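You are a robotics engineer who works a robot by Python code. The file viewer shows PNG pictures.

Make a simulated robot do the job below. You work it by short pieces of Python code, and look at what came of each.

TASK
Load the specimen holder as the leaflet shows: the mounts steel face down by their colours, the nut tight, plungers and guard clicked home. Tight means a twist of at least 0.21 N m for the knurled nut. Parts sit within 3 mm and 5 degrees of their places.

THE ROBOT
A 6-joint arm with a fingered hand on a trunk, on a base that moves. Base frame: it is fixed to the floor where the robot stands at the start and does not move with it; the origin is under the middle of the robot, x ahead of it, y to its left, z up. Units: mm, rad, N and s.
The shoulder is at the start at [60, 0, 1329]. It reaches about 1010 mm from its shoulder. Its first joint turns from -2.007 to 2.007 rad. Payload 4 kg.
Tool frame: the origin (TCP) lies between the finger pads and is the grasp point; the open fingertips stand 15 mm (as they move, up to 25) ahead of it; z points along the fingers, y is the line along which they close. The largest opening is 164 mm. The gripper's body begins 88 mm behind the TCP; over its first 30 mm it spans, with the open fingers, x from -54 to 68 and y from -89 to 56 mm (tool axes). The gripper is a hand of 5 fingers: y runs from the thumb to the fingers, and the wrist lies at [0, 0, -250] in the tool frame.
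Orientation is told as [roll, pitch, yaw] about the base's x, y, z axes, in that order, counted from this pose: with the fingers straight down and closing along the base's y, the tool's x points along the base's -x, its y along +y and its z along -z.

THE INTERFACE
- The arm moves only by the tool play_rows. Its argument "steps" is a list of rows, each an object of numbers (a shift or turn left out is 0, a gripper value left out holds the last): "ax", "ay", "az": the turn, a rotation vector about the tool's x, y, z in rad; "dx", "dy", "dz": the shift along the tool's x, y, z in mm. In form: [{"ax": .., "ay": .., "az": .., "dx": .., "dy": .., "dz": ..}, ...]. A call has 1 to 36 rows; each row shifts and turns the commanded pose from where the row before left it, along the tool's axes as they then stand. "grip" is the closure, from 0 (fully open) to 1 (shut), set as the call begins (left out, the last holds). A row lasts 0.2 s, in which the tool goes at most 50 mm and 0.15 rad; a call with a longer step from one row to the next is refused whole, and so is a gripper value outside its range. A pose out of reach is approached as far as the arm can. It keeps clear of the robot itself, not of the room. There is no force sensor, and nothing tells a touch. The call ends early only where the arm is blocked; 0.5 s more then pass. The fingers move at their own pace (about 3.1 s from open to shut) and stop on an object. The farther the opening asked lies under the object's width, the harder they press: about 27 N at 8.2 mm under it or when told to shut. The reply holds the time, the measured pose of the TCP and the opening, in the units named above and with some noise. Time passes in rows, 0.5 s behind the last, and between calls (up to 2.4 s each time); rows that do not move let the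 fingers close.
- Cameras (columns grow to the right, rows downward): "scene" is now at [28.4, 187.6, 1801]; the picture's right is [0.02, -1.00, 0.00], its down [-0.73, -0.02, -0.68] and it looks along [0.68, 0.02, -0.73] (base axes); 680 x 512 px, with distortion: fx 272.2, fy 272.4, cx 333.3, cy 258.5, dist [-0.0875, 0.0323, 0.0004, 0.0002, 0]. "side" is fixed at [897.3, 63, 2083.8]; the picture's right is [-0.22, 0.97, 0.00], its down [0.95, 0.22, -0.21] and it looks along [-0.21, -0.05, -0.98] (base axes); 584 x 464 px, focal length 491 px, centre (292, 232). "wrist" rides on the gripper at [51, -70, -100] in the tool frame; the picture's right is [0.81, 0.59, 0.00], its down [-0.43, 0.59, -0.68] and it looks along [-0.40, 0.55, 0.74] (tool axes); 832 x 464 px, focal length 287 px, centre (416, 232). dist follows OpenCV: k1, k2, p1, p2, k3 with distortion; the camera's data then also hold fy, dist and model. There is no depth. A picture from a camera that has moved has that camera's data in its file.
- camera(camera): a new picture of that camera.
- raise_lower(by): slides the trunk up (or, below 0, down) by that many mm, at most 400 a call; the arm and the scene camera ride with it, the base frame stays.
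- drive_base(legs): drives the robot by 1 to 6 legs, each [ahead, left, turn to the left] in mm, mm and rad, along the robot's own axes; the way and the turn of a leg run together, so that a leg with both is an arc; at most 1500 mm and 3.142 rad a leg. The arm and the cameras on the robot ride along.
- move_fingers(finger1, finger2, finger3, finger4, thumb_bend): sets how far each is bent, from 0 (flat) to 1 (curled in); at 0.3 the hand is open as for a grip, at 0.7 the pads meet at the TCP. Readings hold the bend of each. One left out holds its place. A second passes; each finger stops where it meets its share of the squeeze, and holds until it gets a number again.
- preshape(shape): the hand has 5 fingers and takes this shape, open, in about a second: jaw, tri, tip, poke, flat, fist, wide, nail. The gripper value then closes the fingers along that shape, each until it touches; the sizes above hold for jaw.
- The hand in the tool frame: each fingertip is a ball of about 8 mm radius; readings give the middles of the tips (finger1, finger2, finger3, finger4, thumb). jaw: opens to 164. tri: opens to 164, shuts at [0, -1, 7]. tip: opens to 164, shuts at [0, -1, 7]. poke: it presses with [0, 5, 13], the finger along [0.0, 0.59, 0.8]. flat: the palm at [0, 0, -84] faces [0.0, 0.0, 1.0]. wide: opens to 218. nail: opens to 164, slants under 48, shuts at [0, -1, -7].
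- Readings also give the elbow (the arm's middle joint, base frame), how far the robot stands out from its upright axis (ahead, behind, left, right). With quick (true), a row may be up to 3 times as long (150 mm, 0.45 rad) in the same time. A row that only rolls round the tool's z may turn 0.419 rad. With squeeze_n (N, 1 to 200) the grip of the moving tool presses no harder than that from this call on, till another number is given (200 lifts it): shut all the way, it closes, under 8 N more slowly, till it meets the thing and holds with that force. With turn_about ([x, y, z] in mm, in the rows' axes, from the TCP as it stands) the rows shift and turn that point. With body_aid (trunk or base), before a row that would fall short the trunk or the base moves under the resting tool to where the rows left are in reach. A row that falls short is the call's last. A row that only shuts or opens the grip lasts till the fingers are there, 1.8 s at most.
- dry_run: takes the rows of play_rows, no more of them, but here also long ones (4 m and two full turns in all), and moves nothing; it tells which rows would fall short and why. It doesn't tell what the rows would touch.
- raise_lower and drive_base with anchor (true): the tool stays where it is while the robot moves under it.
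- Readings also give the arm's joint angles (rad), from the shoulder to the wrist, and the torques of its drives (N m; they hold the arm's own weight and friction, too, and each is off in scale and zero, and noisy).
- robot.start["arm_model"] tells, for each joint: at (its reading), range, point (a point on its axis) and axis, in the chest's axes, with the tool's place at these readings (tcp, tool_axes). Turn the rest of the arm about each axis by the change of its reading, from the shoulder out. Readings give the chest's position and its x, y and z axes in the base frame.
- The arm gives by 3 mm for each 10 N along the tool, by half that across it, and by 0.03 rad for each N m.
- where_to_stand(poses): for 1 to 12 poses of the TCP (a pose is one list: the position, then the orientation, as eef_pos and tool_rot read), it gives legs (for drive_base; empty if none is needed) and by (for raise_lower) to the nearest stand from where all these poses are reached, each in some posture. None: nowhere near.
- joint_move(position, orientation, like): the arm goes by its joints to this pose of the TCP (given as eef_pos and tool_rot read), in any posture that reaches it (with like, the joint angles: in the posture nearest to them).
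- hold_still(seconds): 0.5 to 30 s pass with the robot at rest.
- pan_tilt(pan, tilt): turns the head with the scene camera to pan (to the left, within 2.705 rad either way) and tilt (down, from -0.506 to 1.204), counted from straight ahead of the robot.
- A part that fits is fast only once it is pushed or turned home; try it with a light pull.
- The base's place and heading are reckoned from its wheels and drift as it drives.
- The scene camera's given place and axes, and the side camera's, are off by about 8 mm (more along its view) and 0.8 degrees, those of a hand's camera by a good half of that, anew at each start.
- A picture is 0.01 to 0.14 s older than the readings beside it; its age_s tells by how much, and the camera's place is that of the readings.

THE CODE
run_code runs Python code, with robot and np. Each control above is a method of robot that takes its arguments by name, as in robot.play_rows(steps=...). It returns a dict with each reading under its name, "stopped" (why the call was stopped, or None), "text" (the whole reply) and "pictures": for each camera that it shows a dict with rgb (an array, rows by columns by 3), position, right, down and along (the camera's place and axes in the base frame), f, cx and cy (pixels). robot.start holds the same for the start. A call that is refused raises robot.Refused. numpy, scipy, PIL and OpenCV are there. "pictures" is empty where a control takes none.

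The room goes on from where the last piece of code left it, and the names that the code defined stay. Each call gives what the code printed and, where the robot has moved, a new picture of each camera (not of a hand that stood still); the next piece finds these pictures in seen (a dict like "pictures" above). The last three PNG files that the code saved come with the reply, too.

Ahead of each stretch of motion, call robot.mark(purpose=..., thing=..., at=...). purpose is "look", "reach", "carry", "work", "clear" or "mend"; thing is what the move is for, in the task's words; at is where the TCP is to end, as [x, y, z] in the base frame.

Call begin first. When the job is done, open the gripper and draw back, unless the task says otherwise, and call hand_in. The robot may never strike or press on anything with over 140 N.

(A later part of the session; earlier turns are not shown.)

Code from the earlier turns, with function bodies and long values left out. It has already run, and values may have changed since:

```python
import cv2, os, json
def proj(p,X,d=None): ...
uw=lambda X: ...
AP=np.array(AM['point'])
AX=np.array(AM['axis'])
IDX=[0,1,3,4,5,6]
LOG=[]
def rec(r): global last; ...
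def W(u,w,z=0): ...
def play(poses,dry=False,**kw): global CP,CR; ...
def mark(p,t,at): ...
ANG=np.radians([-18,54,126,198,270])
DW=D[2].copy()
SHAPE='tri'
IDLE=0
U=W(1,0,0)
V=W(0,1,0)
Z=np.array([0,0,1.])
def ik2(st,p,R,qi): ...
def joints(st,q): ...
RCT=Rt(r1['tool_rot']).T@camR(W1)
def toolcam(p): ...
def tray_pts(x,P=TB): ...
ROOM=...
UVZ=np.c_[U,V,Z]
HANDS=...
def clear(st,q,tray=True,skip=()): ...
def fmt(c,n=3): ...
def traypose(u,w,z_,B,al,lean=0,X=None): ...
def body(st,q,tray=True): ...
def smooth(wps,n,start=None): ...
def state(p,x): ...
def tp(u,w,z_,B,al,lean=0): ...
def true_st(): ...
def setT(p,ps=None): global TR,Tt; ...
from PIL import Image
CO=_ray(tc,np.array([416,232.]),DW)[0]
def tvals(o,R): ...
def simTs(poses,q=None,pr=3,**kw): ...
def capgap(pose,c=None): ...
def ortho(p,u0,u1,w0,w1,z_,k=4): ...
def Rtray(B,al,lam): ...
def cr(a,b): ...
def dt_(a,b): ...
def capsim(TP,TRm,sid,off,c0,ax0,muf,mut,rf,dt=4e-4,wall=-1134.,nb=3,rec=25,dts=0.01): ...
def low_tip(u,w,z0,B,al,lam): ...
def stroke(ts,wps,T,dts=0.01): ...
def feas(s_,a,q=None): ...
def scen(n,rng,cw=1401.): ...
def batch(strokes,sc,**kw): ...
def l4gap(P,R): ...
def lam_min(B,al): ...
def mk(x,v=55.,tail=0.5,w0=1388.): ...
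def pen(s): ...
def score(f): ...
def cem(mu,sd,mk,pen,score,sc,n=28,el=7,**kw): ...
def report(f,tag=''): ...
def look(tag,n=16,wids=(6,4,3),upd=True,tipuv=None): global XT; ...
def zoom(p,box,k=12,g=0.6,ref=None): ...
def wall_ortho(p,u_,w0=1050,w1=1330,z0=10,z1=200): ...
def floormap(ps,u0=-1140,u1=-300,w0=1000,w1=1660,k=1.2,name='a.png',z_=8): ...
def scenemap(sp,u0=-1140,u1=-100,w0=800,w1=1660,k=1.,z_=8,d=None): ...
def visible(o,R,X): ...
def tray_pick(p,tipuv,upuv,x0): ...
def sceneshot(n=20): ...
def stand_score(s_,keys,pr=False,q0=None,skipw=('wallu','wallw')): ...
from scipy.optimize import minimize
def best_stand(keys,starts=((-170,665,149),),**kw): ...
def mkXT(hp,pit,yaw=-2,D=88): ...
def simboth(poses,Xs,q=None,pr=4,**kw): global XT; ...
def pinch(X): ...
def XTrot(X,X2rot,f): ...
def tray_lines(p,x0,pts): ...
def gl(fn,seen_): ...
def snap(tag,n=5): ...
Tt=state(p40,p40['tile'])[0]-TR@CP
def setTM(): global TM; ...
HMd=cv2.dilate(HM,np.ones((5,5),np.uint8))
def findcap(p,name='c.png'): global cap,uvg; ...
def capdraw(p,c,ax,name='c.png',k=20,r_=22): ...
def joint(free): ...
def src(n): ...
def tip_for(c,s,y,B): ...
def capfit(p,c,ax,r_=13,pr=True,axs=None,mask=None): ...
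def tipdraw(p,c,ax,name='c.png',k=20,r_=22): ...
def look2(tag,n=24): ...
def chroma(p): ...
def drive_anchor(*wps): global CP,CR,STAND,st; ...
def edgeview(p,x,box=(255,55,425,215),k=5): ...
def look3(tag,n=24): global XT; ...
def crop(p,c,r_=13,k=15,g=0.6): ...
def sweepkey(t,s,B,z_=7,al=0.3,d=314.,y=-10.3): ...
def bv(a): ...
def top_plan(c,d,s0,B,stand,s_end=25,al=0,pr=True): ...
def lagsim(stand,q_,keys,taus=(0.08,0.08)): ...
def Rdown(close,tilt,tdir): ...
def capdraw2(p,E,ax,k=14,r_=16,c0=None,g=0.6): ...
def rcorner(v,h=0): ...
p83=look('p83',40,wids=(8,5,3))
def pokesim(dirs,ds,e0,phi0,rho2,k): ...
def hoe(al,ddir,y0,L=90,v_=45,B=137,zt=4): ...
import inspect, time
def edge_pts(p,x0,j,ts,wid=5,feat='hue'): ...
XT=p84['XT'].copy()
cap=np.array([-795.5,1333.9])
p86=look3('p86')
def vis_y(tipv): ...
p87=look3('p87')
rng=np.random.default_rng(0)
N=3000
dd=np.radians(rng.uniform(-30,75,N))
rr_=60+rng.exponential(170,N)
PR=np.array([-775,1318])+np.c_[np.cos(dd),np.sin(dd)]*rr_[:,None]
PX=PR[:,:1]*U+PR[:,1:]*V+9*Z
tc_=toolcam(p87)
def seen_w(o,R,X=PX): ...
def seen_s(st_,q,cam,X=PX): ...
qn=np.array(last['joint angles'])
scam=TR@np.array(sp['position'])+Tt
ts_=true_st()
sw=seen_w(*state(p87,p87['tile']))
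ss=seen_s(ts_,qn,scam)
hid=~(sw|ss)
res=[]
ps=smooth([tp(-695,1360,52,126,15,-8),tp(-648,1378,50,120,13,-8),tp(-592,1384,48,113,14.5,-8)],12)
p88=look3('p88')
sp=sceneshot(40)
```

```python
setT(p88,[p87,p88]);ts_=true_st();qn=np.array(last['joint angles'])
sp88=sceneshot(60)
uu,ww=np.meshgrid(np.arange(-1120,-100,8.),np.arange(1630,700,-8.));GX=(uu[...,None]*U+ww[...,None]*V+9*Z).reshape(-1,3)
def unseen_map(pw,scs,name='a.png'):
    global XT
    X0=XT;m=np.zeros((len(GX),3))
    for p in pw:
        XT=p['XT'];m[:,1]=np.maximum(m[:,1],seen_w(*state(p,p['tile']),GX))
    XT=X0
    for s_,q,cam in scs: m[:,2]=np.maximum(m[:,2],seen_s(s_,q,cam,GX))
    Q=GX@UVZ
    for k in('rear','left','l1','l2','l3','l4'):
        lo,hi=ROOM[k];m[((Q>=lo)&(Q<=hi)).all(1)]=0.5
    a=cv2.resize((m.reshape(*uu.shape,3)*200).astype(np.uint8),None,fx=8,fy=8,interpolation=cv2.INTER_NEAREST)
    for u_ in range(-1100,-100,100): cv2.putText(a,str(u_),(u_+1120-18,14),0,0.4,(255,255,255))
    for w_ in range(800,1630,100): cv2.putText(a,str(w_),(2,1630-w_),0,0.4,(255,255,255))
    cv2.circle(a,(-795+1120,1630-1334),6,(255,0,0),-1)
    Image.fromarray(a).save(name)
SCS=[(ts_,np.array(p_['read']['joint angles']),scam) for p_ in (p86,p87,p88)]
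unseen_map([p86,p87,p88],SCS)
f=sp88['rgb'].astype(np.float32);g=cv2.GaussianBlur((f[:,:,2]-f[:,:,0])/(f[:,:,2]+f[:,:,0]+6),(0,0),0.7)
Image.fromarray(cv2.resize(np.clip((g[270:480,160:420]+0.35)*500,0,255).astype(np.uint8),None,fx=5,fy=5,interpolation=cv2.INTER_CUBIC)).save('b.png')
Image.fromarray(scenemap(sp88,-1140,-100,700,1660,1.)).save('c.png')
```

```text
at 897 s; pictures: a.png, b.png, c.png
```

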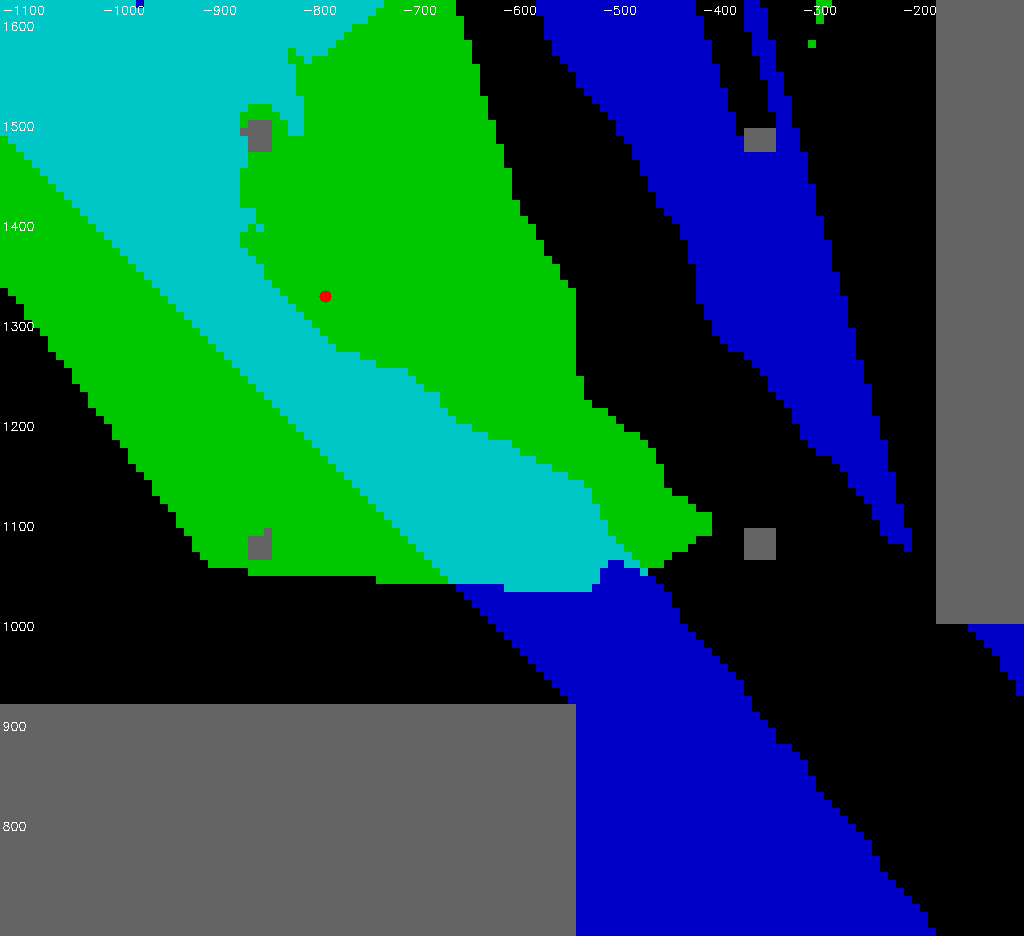

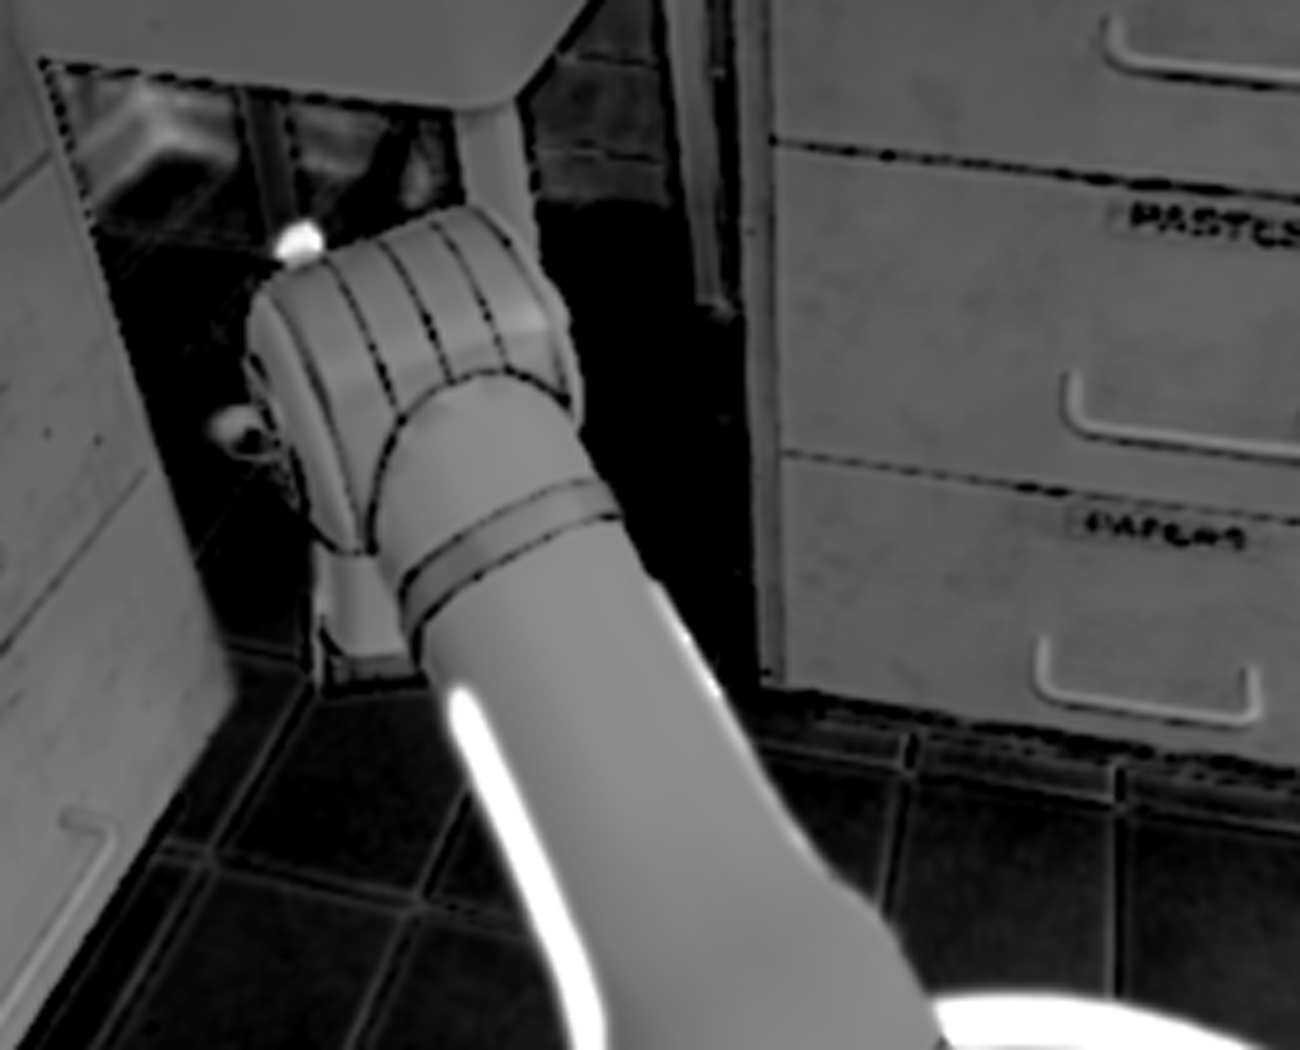

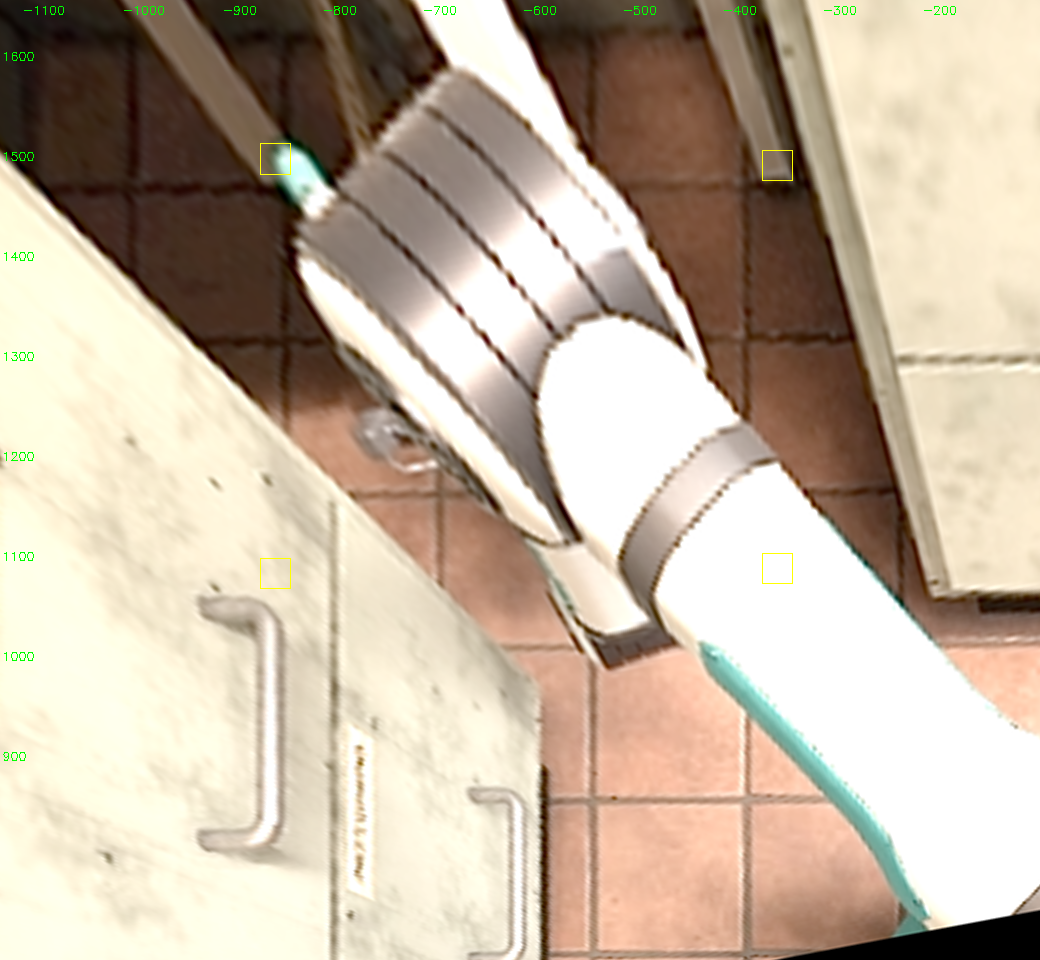

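```python
rng=np.random.default_rng(1);N=4000
dd=np.radians(rng.normal(20,25,N));rr_=rng.uniform(150,520,N)
PR=np.array([-775,1318])+np.c_[np.cos(dd),np.sin(dd)]*rr_[:,None];PR[:,1]=np.minimum(PR[:,1],1625);PR[:,0]=np.minimum(PR[:,0],-200)
PX=PR[:,:1]*U+PR[:,1:]*V+9*Z
hid=~(seen_w(*state(p88,p88['tile']),PX)|seen_s(*SCS[-1],PX));PH=PX[hid][:500];print(hid.mean())
def viewscore(a,s_=None,cam=None):
    s_=ts_ if s_ is None else s_;cam=scam if cam is None else cam
    sc=stand_score(s_,[a]);q,e=ik2(s_,*traypose(*a),qn);w_=seen_w(*traypose(*a),PH);z_=seen_s(s_,q,cam,PH)
    return round((w_|z_).mean(),2),round(w_.mean(),2),sc
t0_=time.time();res=[]
for B_ in (104,108,112):
  for al in (8,16,24):
    for back in (40,120,200):
      for lat in (-30,-10,10):
        for ln_,z_ in ((-8,50),(-20,50),(-20,90),(-8,100)):
          g=np.array([-455,1030])+lat*bv(B_-90);t_=g+(430-back)*bv(B_);a=(*t_,z_,B_,al,ln_)
          if stand_score(ts_,[a])[0]>=20: res.append((*viewscore(a),np.round(a).tolist()))
for a in sorted(res,reverse=True)[:20]: print(a)
print(time.time()-t0_)
```

```text
0.42925
(np.float64(0.68), np.float64(0.51), (29, 'hand', 'rear'), [-540.0, 1411.0, 50.0, 104.0, 16.0, -20.0])
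(np.float64(0.64), np.float64(0.48), (21, 'hand', 'rear'), [-501.0, 1256.0, 50.0, 104.0, 24.0, -8.0])
(np.float64(0.56), np.float64(0.55), (20, 'tray', 'pipe'), [-540.0, 1411.0, 100.0, 104.0, 24.0, -8.0])
(np.float64(0.56), np.float64(0.45), (36, 'hand', 'l1'), [-540.0, 1411.0, 50.0, 104.0, 16.0, -8.0])
(np.float64(0.53), np.float64(0.53), (26, 'tray', 'pipe'), [-540.0, 1411.0, 100.0, 104.0, 16.0, -8.0])
(np.float64(0.53), np.float64(0.53), (21, 'hand', 'rear'), [-501.0, 1256.0, 100.0, 104.0, 24.0, -8.0])
(np.float64(0.51), np.float64(0.51), (24, 'hand', 'rear'), [-520.0, 1333.0, 100.0, 104.0, 24.0, -8.0])
(np.float64(0.51), np.float64(0.36), (27, 'hand', 'rear'), [-566.0, 1404.0, 50.0, 108.0, 16.0, -20.0])
(np.float64(0.49), np.float64(0.32), (37, 'hand', 'rear'), [-559.0, 1406.0, 50.0, 104.0, 16.0, -8.0])
(np.float64(0.47), np.float64(0.46), (35, 'hand', 'l1'), [-540.0, 1411.0, 50.0, 104.0, 24.0, -8.0])
(np.float64(0.47), np.float64(0.46), (24, 'hand', 'rear'), [-520.0, 1333.0, 50.0, 104.0, 24.0, -8.0])
(np.float64(0.45), np.float64(0.4), (20, 'hand', 'rear'), [-541.0, 1328.0, 100.0, 108.0, 16.0, -8.0])
(np.float64(0.37), np.float64(0.37), (31, 'hand', 'rear'), [-517.0, 1252.0, 100.0, 108.0, 24.0, -8.0])
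(np.float64(0.36), np.float64(0.29), (31, 'hand', 'rear'), [-517.0, 1252.0, 50.0, 108.0, 24.0, -8.0])
(np.float64(0.35), np.float64(0.16), (25, 'hand', 'rear'), [-578.0, 1401.0, 50.0, 104.0, 16.0, -8.0])
(np.float64(0.34), np.float64(0.33), (27, 'tray', 'pipe'), [-559.0, 1406.0, 50.0, 104.0, 24.0, -8.0])
(np.float64(0.3), np.float64(0.25), (36, 'hand', 'l1'), [-566.0, 1404.0, 50.0, 108.0, 16.0, -8.0])
(np.float64(0.28), np.float64(0.28), (23, 'hand', 'rear'), [-541.0, 1328.0, 50.0, 108.0, 24.0, -8.0])
(np.float64(0.28), np.float64(0.27), (27, 'tray', 'pipe'), [-566.0, 1404.0, 50.0, 108.0, 24.0, -8.0])
(np.float64(0.28), np.float64(0.12), (32, 'tray', 'pipe'), [-585.0, 1398.0, 50.0, 108.0, 16.0, -8.0])
9.450385332107544
at 897 s; pictures: none, as the robot has not moved
```

```python
rng=np.random.default_rng(2);best=None;cur=np.array([-540,1411,55,104,16,-15.])
def f_(a):
    v=viewscore(tuple(a));return v[0]+0.3*v[1]-0.04*max(0,29-v[2][0])-0.002*abs(a[5]),v
fb,vb=f_(cur)
for i in range(350):
    a=cur+rng.normal(size=6)*[8,15,8,1.5,2,2]*rng.choice([0.4,1]);a[5]=max(a[5],-18);a[2]=max(a[2],45)
    f,v=f_(a)
    if f>fb: cur,fb,vb=a,f,v
print(cur.round(1),vb);stand_score(ts_,[tuple(cur)],pr=True)
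ps=smooth([tp(*cur)],8);simTs(ps,pr=1)
```

```text
[-481.  1441.5   92.4   98.4   23.6  -18. ] (np.float64(0.81), np.float64(0.8), (30, 'hand', 'l1'))
[-481. 1441.   92.   98.   24.  -18.] [ 14.  50.  89.  41. -50.  46.] e0 hand-l1 30 tray-l1 37 tray-pipe 45
0 [-592. 1380.   47.] [ 12.  57.  98.  22. -70.  73.]  hand-rear 35 hand-l1 36 tray-pipe 40
1 [-579. 1388.   51.] [ 13.  56.  98.  24. -68.  70.]  hand-l1 33 tray-pipe 37 hand-rear 42
2 [-561. 1400.   57.] [ 13.  54.  97.  26. -64.  67.]  hand-l1 29 tray-pipe 35 hand-rear 54
3 [-539. 1413.   66.] [ 13.  52.  95.  30. -60.  62.]  hand-l1 26 tray-pipe 34 tray-l1 48
4 [-517. 1424.   75.] [ 13.  51.  93.  33. -56.  57.]  hand-l1 26 tray-pipe 36 tray-l1 43
5 [-498. 1434.   84.] [ 14.  50.  91.  37. -52.  51.]  hand-l1 28 tray-l1 40 tray-pipe 40
6 [-485. 1440.   90.] [ 14.  50.  89.  40. -50.  47.]  hand-l1 29 tray-l1 38 tray-pipe 44
7 [-481. 1441.   92.] [ 14.  50.  89.  41. -50.  46.]  hand-l1 30 tray-l1 37 tray-pipe 45
worst (26.39691102093815, 'hand', 'l1')
at 897 s; pictures: none, as the robot has not moved
```

```python
ps=smooth([tp(-537,1412,69,104.8,19,-12.5),tp(-484,1441,90,98.6,23.4,-17)],10);simTs(ps,pr=3)
mark('look','guard cap',ps[-1][0])
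r=play(ps)
p89=look3('p89');findcap(p89)
floormap([p89],-1000,-200,1000,1660,1.3,'a.png')
sp89=sceneshot(40)
Image.fromarray(np.ascontiguousarray(zoom(sp89,(160,270,360,440),6,0.45))).save('b.png')
```

```text
0 [-593. 1379.   46.] [ 12.  57.  98.  22. -71.  73.]  hand-rear 33 hand-l1 38 tray-pipe 41
3 [-555. 1402.   61.] [ 12.  55.  96.  29. -64.  64.]  tray-pipe 33 hand-l1 37 hand-rear 50
6 [-506. 1429.   81.] [ 13.  51.  91.  37. -55.  53.]  hand-l1 32 tray-pipe 38 tray-l1 47
9 [-484. 1441.   90.] [ 14.  50.  89.  41. -50.  47.]  hand-l1 30 tray-l1 39 tray-pipe 46
worst (30.107125297005666, 'hand', 'l1')
t 899.6 cmd [-974.74  833.99  371.09] err [-1.16  0.81 -0.39] rot err mrad [-1.46  3.82 -1.44] w 6.2
p89 322 cam in cmd [  51.26  -70.76 -100.35] rot [-3.83 -2.48  5.17]
tray in hand [-49.8  -2.9  -6.9] [  0.19 -18.11   2.36] n [ 0 42 14  0] res 0.23 tip [-259.8  -10.7  274.4] [273.8 173.8]
p89 tiles 42 shift uwz [2.6 2.  0.4] rot mrad [-0.4  1.6 -5.5] res 0.19
tip [-491.6 1443.6   95.    99.5   22.6  -15. ] moment 3.74 [ 14.  50.   0.  89.  41. -51.  48.]
blue 44.8 (np.int64(186), np.int64(148))
cap [-567.5 1416. ] [184.1 144.9] l,y,s [-61.4 -98.8 -19.6]
at 900 s; pictures: scene, wrist, side, c.png, a.png, b.png
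```

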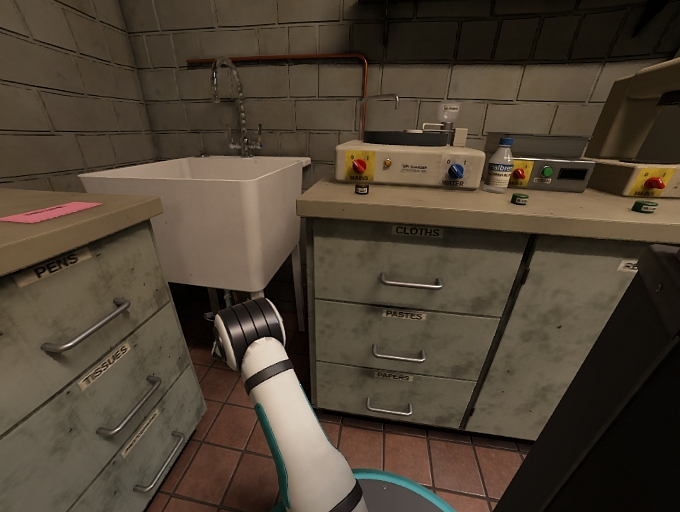

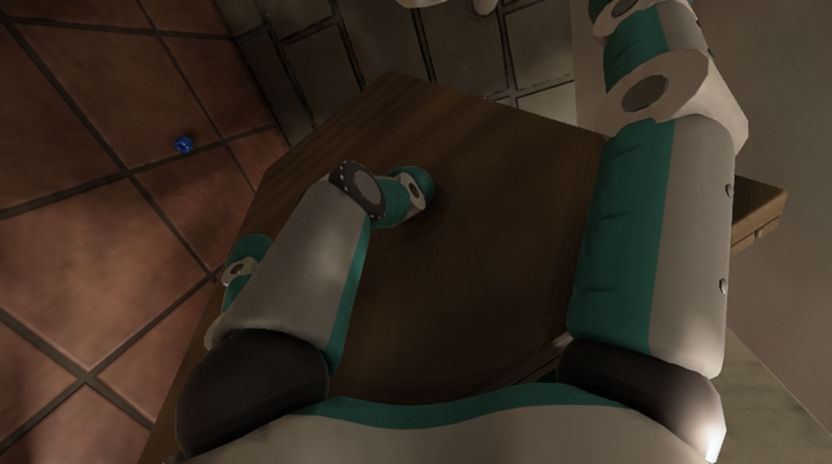

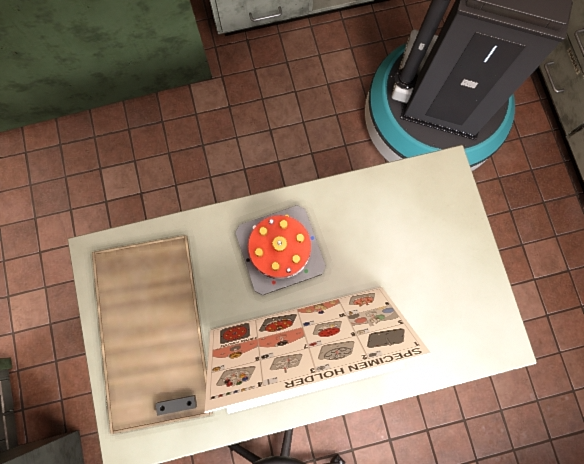

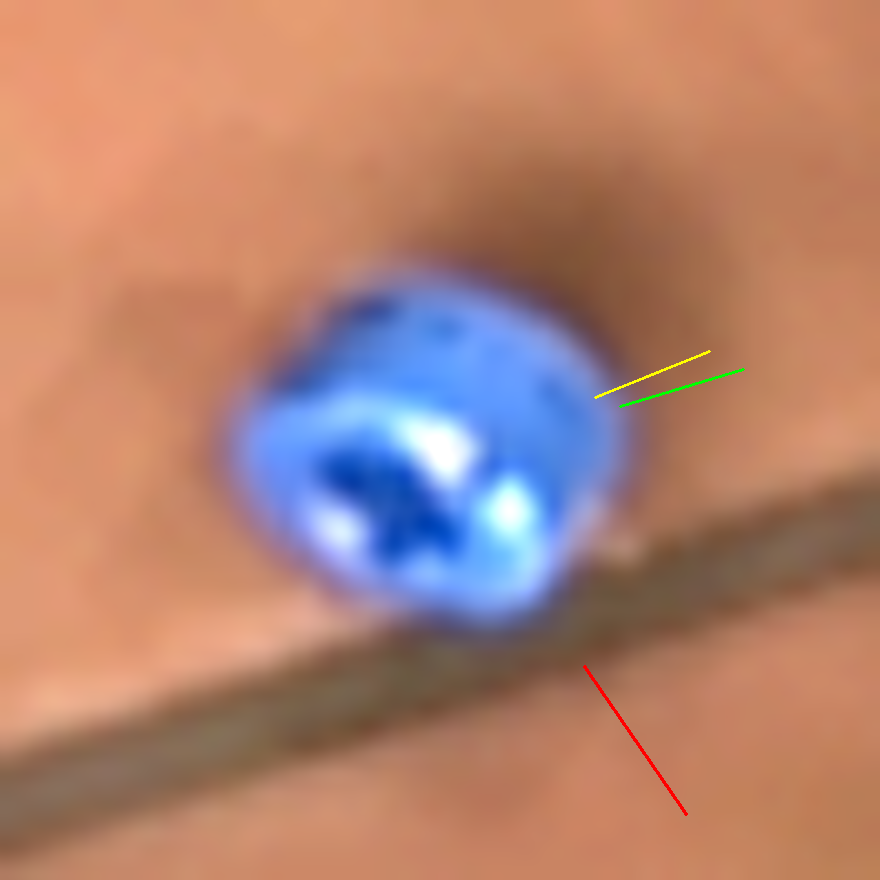

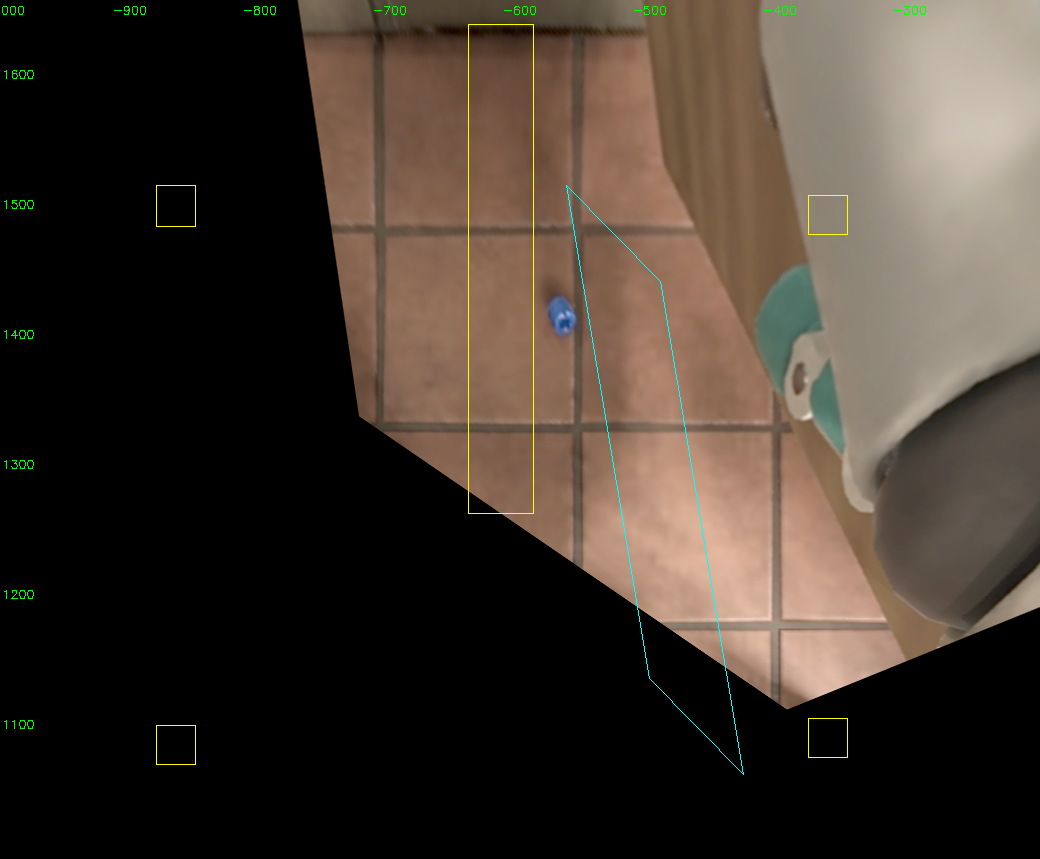

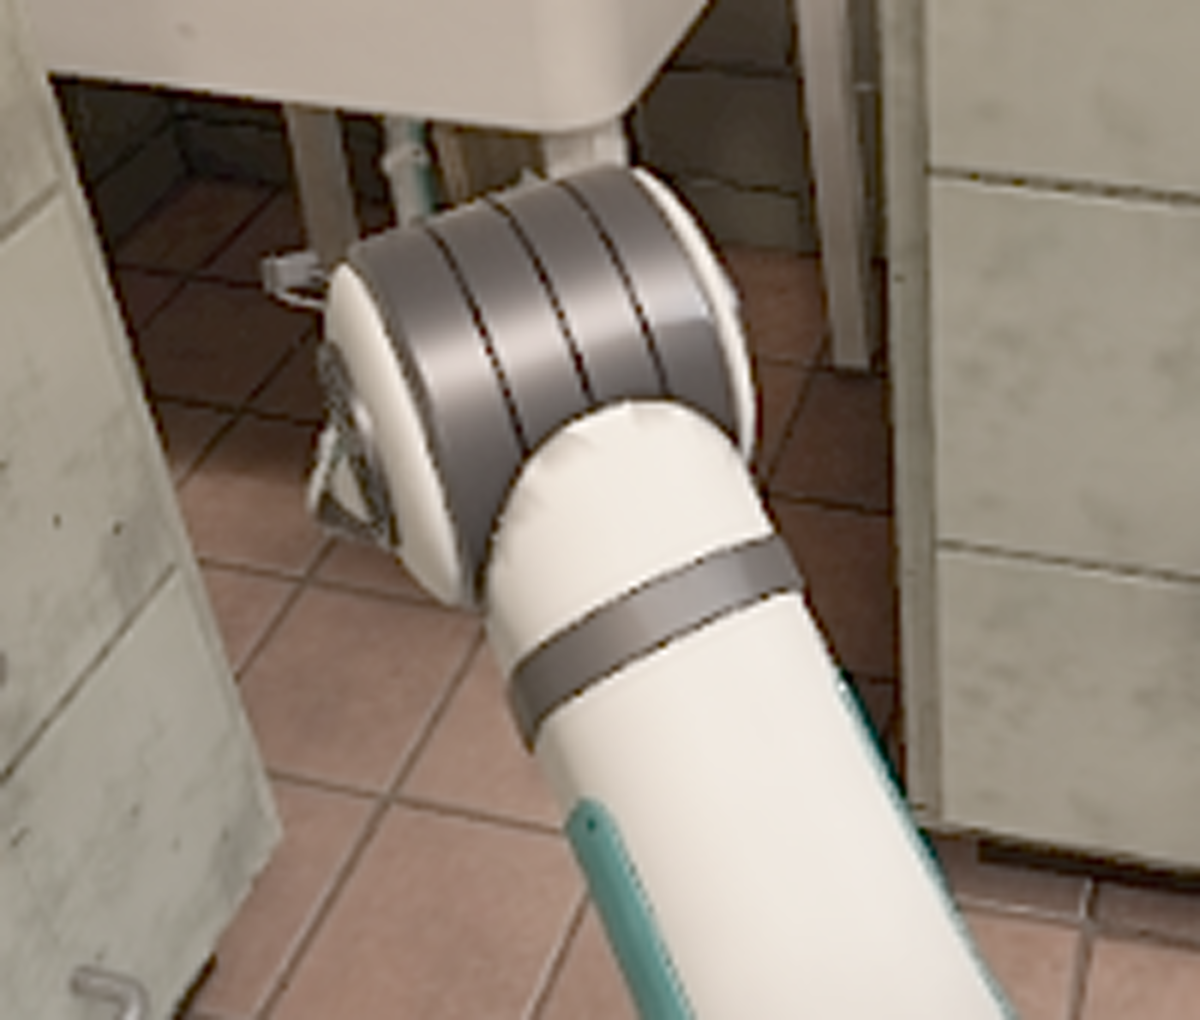

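```python
c_,a_=capfit(p89,cap,115,axs=range(80,160,8));tipdraw(p89,c_,a_);print(c_,a_)
print(HANDS.round(0).tolist())
J,_,_=joints(true_st(),np.array(last['joint angles']));print([uw(j).round(0) for j in J],true_st(),[np.linalg.norm(J[i+1]-J[i]) for i in range(3)])
print(np.round(AP),np.round(AX,2))
```

```text
80:27.3 88:24.2 96:20.0 104:16.0 112:13.8 120:13.9 128:15.9 136:18.9 144:22.1 152:24.8
best (np.float64(13.81), 112, array([-568.4, 1417.4]))
[-568.4 1417.4] 112
[[0.0, 0.0, -100.0, 58.0], [0.0, 0.0, -140.0, 45.0], [0.0, 0.0, -180.0, 42.0], [0.0, 0.0, -215.0, 45.0], [51.0, -70.0, -105.0, 22.0], [30.0, -45.0, -135.0, 22.0], [92.0, -30.0, 3.0, 12.0], [70.0, -24.0, -40.0, 14.0], [-95.0, -31.0, 3.0, 12.0], [-72.0, -24.0, -40.0, 14.0], [0.0, -50.0, -35.0, 14.0], [28.0, 40.0, -35.0, 14.0], [-28.0, 40.0, -35.0, 14.0], [0.0, 0.0, 0.0, 18.0]]
[array([ -8., 527., 472.]), array([-217.,  733.,  671.]), array([-299.,  814.,  600.]), array([-430.,  942.,  395.])] (np.float64(42.50758035535154), np.float64(496.89506245114694), np.float64(149.0494443754016), np.float64(471.8)) [np.float64(354.90698781511765), np.float64(135.08019840080195), np.float64(274.8795008726551)]
[[  59.   -0. -100.]
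 [  59.   -0.    0.]
 [  68.   -6.  106.]
 [ 120.  -39.  348.]
 [ 233. -109.  322.]
 [ 439. -238.  194.]
 [ 439. -238.  124.]] [[ 0.    0.   -1.  ]
 [ 0.53  0.85  0.  ]
 [ 0.    0.    0.  ]
 [ 0.53  0.85  0.  ]
 [ 0.75 -0.47 -0.47]
 [ 0.53  0.85 -0.  ]
 [-0.   -0.   -1.  ]]
at 900 s; pictures: c.png
```

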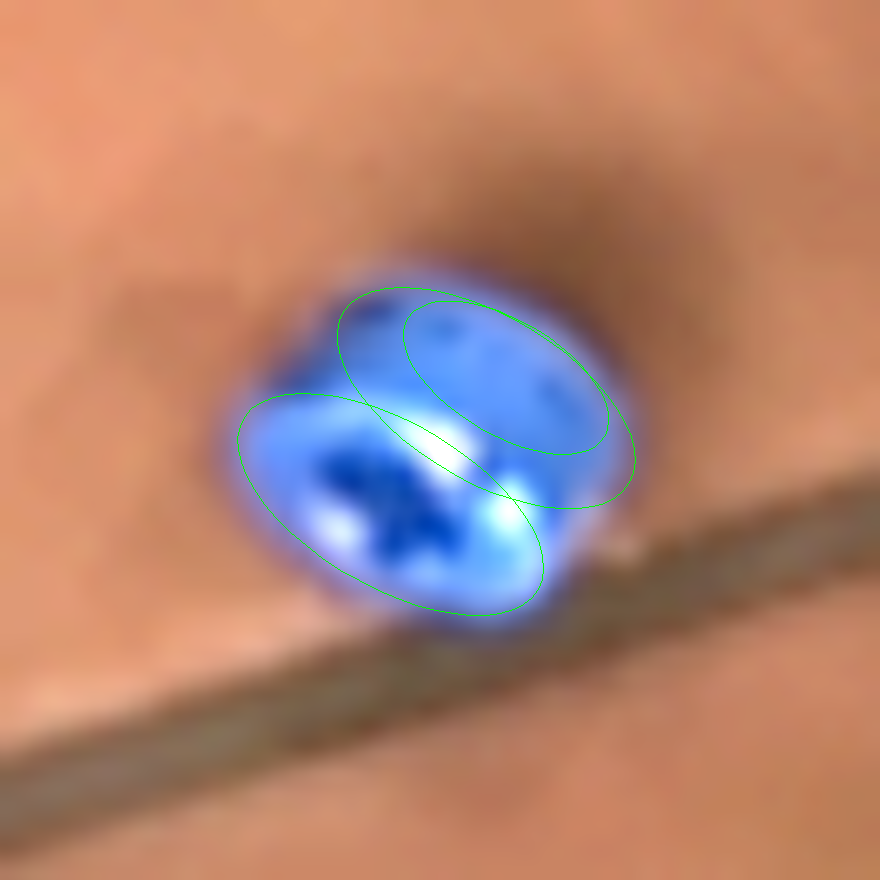

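```python
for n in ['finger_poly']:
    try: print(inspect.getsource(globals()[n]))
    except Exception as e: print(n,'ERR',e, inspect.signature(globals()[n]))
print(IDLE,SHAPE,np.degrees(ANG));print({k:v for k,v in last.items() if k not in('pictures','text')})
print(type(LOG),len(LOG),type(LOG[5]))
import linecache,re
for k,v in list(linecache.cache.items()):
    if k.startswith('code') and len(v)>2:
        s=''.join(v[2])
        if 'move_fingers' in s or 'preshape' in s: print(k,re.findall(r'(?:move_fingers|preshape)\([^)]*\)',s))
```

```text
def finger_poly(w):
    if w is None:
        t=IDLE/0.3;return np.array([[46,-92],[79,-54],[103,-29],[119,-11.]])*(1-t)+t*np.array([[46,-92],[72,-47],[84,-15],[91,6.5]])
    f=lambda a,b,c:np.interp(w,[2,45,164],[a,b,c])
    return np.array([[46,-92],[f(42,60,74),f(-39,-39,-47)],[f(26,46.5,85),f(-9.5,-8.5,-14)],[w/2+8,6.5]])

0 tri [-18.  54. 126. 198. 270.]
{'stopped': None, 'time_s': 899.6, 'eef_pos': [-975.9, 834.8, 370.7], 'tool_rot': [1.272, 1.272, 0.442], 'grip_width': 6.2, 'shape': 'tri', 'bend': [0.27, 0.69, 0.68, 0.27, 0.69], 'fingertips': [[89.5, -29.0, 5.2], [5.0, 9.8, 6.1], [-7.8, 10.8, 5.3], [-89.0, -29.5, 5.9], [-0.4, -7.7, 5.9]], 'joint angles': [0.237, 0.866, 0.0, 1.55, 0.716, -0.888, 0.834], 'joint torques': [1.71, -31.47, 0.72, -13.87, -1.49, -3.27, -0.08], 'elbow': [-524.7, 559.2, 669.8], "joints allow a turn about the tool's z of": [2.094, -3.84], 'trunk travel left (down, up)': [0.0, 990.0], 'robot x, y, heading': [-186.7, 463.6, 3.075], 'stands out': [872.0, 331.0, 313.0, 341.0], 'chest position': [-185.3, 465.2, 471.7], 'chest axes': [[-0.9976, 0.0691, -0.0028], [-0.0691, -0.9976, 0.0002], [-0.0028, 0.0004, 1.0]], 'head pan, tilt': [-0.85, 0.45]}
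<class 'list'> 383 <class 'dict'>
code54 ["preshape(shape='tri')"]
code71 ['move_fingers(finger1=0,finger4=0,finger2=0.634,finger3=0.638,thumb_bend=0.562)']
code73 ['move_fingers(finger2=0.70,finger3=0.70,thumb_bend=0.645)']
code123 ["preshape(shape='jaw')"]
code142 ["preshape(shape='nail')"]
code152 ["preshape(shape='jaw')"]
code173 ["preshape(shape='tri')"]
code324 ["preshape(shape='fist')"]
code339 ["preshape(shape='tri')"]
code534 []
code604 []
at 900 s; pictures: none, as the robot has not moved
```

```python
rows=[]
for r_ in LOG:
    if 'bend' in r_ and 'fingertips' in r_:
        for k in range(5):
            t=np.array(r_['fingertips'][k]);rows.append((r_.get('shape'),r_['bend'][k],t[0]*np.cos(ANG[k])+t[1]*np.sin(ANG[k]),t[2]))
import collections
d=collections.defaultdict(list)
for s,b,r1,z1 in rows: d[(str(s),round(b*50)/50)].append((r1,z1))
for k in sorted(d): print(k,len(d[k]),np.mean(d[k],0).round(1),np.std(d[k],0).round(1))
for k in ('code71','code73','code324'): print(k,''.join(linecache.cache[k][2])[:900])
print(robot.start['text'][:3000])
```

```text
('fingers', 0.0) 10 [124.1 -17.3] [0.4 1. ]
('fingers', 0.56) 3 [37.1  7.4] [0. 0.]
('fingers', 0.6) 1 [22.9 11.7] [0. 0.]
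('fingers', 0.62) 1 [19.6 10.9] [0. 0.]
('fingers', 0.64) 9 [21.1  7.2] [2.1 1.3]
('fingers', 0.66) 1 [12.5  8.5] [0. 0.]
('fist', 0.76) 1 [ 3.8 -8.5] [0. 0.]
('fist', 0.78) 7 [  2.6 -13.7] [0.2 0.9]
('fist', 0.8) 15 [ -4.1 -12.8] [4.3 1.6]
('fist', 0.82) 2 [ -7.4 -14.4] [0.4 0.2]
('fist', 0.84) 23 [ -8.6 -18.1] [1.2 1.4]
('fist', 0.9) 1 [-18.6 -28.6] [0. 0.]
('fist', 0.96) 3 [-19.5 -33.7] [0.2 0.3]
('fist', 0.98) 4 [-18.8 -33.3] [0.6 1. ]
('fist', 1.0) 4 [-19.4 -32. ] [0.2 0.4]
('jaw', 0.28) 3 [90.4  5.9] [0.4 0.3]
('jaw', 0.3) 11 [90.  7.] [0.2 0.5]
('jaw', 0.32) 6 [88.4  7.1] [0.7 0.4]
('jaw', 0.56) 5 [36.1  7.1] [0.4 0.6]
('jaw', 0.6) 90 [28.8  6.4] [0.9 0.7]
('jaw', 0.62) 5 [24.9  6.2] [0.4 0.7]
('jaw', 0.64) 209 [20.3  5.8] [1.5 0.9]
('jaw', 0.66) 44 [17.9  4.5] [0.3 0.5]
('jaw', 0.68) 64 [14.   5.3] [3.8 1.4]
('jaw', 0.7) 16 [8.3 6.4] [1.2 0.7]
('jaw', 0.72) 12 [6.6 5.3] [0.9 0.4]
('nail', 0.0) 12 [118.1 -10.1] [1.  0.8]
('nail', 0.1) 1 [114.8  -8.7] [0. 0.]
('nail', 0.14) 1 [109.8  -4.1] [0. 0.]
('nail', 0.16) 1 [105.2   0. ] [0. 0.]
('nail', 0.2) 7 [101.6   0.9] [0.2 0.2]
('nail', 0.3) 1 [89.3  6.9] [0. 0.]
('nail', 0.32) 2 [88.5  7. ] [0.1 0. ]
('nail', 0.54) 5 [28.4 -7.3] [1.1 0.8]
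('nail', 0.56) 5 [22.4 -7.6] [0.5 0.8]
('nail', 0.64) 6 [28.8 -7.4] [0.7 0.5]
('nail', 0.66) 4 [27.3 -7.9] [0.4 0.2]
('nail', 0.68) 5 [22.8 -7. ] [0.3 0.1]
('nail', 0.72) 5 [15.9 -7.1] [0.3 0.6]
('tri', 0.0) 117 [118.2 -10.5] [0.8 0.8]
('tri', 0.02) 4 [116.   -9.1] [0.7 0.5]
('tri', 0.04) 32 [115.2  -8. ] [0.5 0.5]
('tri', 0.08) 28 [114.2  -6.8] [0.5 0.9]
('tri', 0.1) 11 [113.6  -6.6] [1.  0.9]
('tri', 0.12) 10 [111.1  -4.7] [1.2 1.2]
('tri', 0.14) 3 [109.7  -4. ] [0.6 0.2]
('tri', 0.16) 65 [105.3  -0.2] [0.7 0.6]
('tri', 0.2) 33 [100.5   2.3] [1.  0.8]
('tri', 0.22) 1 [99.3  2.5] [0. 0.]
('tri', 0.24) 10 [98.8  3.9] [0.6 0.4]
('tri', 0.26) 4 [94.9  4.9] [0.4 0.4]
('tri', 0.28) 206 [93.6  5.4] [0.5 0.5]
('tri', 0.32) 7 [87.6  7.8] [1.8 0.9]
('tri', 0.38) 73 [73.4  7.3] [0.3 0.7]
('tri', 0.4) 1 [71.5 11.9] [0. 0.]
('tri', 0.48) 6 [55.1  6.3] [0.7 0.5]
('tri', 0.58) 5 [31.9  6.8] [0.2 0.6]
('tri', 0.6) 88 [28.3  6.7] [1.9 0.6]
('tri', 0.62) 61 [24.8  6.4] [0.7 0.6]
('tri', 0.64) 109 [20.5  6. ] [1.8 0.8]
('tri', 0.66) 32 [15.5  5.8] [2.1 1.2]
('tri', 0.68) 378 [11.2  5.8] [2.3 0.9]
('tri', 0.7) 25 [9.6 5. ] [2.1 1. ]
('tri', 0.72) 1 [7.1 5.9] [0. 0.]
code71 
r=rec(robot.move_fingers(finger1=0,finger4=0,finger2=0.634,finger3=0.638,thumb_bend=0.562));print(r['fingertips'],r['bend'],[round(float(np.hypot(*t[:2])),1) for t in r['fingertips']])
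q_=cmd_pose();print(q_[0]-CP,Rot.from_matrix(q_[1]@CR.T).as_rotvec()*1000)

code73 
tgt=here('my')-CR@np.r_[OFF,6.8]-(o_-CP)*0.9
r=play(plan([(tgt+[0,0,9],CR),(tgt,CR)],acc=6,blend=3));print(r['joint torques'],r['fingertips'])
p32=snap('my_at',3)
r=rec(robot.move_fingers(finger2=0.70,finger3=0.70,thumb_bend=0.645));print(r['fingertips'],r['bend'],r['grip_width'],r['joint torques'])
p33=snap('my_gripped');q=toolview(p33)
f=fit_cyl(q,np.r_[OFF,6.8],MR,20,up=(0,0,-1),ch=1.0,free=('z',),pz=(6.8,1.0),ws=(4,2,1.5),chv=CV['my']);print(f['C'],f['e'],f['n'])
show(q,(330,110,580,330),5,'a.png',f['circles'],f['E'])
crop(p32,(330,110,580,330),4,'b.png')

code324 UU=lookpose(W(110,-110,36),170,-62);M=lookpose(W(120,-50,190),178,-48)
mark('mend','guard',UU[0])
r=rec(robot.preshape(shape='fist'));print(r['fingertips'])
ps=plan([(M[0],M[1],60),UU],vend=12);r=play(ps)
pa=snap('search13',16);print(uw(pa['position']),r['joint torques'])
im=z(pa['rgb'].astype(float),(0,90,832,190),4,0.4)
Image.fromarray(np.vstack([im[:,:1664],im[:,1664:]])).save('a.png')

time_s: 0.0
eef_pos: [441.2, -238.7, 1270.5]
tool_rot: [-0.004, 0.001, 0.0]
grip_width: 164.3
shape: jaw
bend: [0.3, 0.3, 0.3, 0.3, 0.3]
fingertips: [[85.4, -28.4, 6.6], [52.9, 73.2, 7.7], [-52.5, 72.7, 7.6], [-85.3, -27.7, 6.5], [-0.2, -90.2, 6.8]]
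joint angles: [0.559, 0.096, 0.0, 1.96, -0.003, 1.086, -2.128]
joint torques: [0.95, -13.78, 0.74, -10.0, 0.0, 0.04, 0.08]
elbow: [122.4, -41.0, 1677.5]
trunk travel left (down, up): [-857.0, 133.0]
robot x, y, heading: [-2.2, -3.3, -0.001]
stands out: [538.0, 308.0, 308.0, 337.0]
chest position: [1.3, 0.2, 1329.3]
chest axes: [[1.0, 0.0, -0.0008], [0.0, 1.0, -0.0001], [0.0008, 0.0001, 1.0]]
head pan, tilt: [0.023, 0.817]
at 900 s; pictures: none, as the robot has not moved
```

```python
HANDS_TRAY=HANDS.copy()
HB=np.array([[0,0,-100,58],[0,0,-140,45],[0,0,-180,42],[0,0,-215,45],[0,0,-45,62.]])
def arm2(st_,Wp):
    "elbow-up joints for a wrist centre (uwz); returns q1,q2,q4 by least squares"
    pass
def reach_score(c,x,tilt,pr=False,zt=14):
    global HANDS
    s_=(x[0],x[1],x[2],471.7);R=Rdown(x[3]+90,tilt,x[3]);q,e=ik2(s_,W(*c,zt),R,np.radians([x[2]-120,85,0,43,10,50,-27]))
    HANDS=HB;cl=[(d-(3 if k=='base' else 0),k,m) for d,k,m in clear(s_,q,tray=False) if not(k=='hand' and m=='floor')];HANDS=HANDS_TRAY;cl.sort()
    if pr: print(np.round(x),np.degrees(q[IDX]).round(0),'e%.1f'%e,fmt(cl,4))
    return min(cl[0][0],40-30*e,(np.degrees(q[3])-10)*2)
def best_reach(c,tilt,x0=(-178,672,170,80)):
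    r=minimize(lambda x:-reach_score(c,x,tilt),x0,method='Nelder-Mead',options=dict(maxfev=120,initial_simplex=np.array(x0)+np.r_[np.zeros((1,4)),np.diag([10,-20,20,20])]))
    return -r.fun,r.x
t0_=time.time()
for c in [(-568,1417),(-650,1375),(-540,1320),(-620,1300),(-720,1300),(-520,1230)]:
    for tilt in (15,25,35):
        f,x=best_reach(c,tilt);print(c,tilt,round(f),end=' ');reach_score(c,x,tilt,True)
print(time.time()-t0_)
```

```text
(-568, 1417) 15 4 [-196.  692.  180.   89.] [ 64. 100.  12.  -8.  55. -60.] e1.0 fore0-l1 4 base-rearh 6 base-left 7 elbow-l1 10
(-568, 1417) 25 22 [-180.  677.  167.   73.] [ 47.  97.  21. -25.  47. -29.] e0.0 fore0-l1 21 elbow-l1 21 base-rearh 22 base-left 22
(-568, 1417) 35 34 [-168.  665.  172.   77.] [ 50.  95.  27. -40.  39. -17.] e0.0 fore0-l1 34 base-rearh 34 base-left 34 base-lefth 39
(-650, 1375) 15 19 [-180.  675.  145.  103.] [ 21.  96.  19.  -7.  51. -65.] e0.0 fore-pipe 18 base-rearh 22 elbow-l1 23 base-left 24
(-650, 1375) 25 39 [-163.  659.  146.   99.] [ 19.  92.  29. -19.  37. -50.] e0.0 base-rearh 38 elbow-l1 38 base-left 39 base-lefth 42
(-650, 1375) 35 40 [-159.  648.  125.   94.] [ -5.  90.  37. -42.  30. -21.] e0.0 base-rearh 43 elbow-l1 47 base-lefth 50 base-left 50
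(-540, 1320) 15 33 [-169.  658.  185.   39.] [ 65.  93.  26. -17.  60.  -0.] e0.0 base-rearh 32 fore0-l1 32 fore-pipe 39 base-left 40
(-540, 1320) 25 40 [-162.  658.  184.   47.] [ 60.  89.  37. -31.  53.   5.] e0.0 base-rearh 40 base-left 40 base-lefth 42 fore0-l1 53
(-540, 1320) 35 40 [-155.  648.  198.   55.] [ 72.  92.  32. -44.  51.   8.] e0.0 base-rearh 47 base-lefth 48 fore0-rear 49 base-left 50
(-620, 1300) 15 40 [-159.  646.  165.   84.] [ 39.  86.  39. -14.  44. -39.] e0.0 base-rearh 44 wrist-pipe 47 fore0-basin 48 base-lefth 52
(-620, 1300) 25 40 [-154.  642.  153.   69.] [ 22.  86.  42. -32.  44.  -7.] e0.0 fore0-rear 41 elbow-rear 42 base-rearh 49 base-lefth 53
(-620, 1300) 35 40 [-161.  632.  182.  104.] [ 58.  79.  61. -59.  14. -14.] e0.0 base-rearh 43 fore0-basin 47 fore0-rear 49 fore-basin 54
(-720, 1300) 15 36 [-166.  663.  124.  129.] [ -8.  92.  28.  -1.  45. -86.] e0.0 base-left 36 base-rearh 36 base-lefth 40 fore-pipe 47
(-720, 1300) 25 40 [-162.  650.  101.  114.] [-35.  89.  36. -16.  32. -57.] e0.0 base-rearh 40 base-left 48 base-lefth 49 fore0-rear 55
(-720, 1300) 35 40 [-151.  644.  109.  121.] [-26.  84.  49. -34.  15. -45.] e0.0 elbow-basin 46 base-lefth 51 base-rearh 51 fore0-basin 52
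(-520, 1230) 15 40 [-159.  652.  209.    2.] [ 87.  87.  37. -15.  64.  37.] e0.0 base-rearh 44 base-lefth 46 fore0-l1 46 base-left 46
(-520, 1230) 25 40 [-158.  653.  208.   36.] [ 82.  80.  54. -33.  51.  22.] e0.0 fore0-rear 43 base-rearh 44 base-lefth 45 base-left 46
(-520, 1230) 35 40 [-160.  633.  211.   98.] [  90.   69.   83. -113.   14.   42.] e0.0 base-rearh 43 fore0-basin 44 fore-basin 48 fore-l1 56
63.51543855667114
at 900 s; pictures: none, as the robot has not moved
```

```python
cap=np.array([-568.4,1417.4])
for d_ in (60,100,140,180,230):
    c=cap+d_*bv(204)
    for tilt in (20,):
        f,x=best_reach(c,tilt,(-172,668,140,105));print(d_,c.round(),tilt,round(f),end=' ');reach_score(c,x,tilt,True)
setT(p89,[p88,p89]);ts_=true_st();qn=np.array(last['joint angles'])
XT89=XT.copy();XT=p83['XT'].copy()
for d_ in (0,50,100,130):
    c=cap+d_*bv(204);print(d_)
    for al in (6,10):
        print(al,[(B_,stand_score(ts_,[(*tip_for(c,22,-17 if d_==0 else -9,B_),4,B_,al,0)])) for B_ in range(102+d_//10,118+d_//10,3)])
XT=XT89
```

```text
60 [-623. 1393.] 20 25 [-177.  671.  163.  102.] [ 42.  95.  23.  -9.  44. -66.] e0.0 elbow-l1 25 base-rearh 25 fore0-l1 25 base-left 28
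100 [-660. 1377.] 20 29 [-172.  670.  146.  106.] [ 21.  94.  24. -10.  43. -65.] e0.0 fore-pipe 28 base-left 28 elbow-l1 28 base-rearh 30
140 [-696. 1360.] 20 29 [-173.  670.  131.  122.] [  4.  94.  25.  -3.  42. -82.] e0.0 base-left 29 base-rearh 29 elbow-l1 29 fore-pipe 31
180 [-733. 1344.] 20 24 [-178.  675.  132.  128.] [  2.  96.  22.  -1.  43. -87.] e0.0 base-rearh 23 base-left 23 base-lefth 35 fore-pipe 38
230 [-779. 1324.] 20 15 [-187.  684.  129.  133.] [ -4.  98.  17.  -0.  45. -89.] e0.0 base-left 14 base-rearh 14 base-lefth 32 elbow-rear 38
0
6 [(102, (-176, 'ik', '')), (105, (-276, 'ik', '')), (108, (-367, 'ik', '')), (111, (-443, 'ik', '')), (114, (-500, 'ik', '')), (117, (-531, 'ik', ''))]
10 [(102, (15, 'j6', '')), (105, (13, 'j6', '')), (108, (-4, 'hand', 'l1')), (111, (-25, 'hand', 'l1')), (114, (-45, 'hand', 'l1')), (117, (-63, 'hand', 'l1'))]
50
6 [(107, (-47, 'ik', '')), (110, (-150, 'ik', '')), (113, (-240, 'ik', '')), (116, (-311, 'ik', '')), (119, (-359, 'ik', '')), (122, (-380, 'ik', ''))]
10 [(107, (21, 'j6', '')), (110, (18, 'j6', '')), (113, (15, 'j6', '')), (116, (0, 'hand', 'l1')), (119, (-20, 'hand', 'l1')), (122, (-38, 'hand', 'l1'))]
100
6 [(112, (-5, 'j6', '')), (115, (-28, 'ik', '')), (118, (-104, 'ik', '')), (121, (-156, 'ik', '')), (124, (-183, 'ik', '')), (127, (-181, 'ik', ''))]
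10 [(112, (24, 'hand', 'rear')), (115, (23, 'j6', '')), (118, (21, 'j6', '')), (121, (17, 'hand', 'l1')), (124, (-2, 'hand', 'l1')), (127, (-20, 'hand', 'l1'))]
130
6 [(115, (-1, 'j6', '')), (118, (-5, 'j6', '')), (121, (-5, 'j6', '')), (124, (-33, 'ik', '')), (127, (-46, 'ik', '')), (130, (-30, 'ik', ''))]
10 [(115, (17, 'hand', 'rear')), (118, (27, 'j6', '')), (121, (25, 'j6', '')), (124, (24, 'j6', '')), (127, (9, 'hand', 'l1')), (130, (-8, 'hand', 'l1'))]
at 900 s; pictures: none, as the robot has not moved
```

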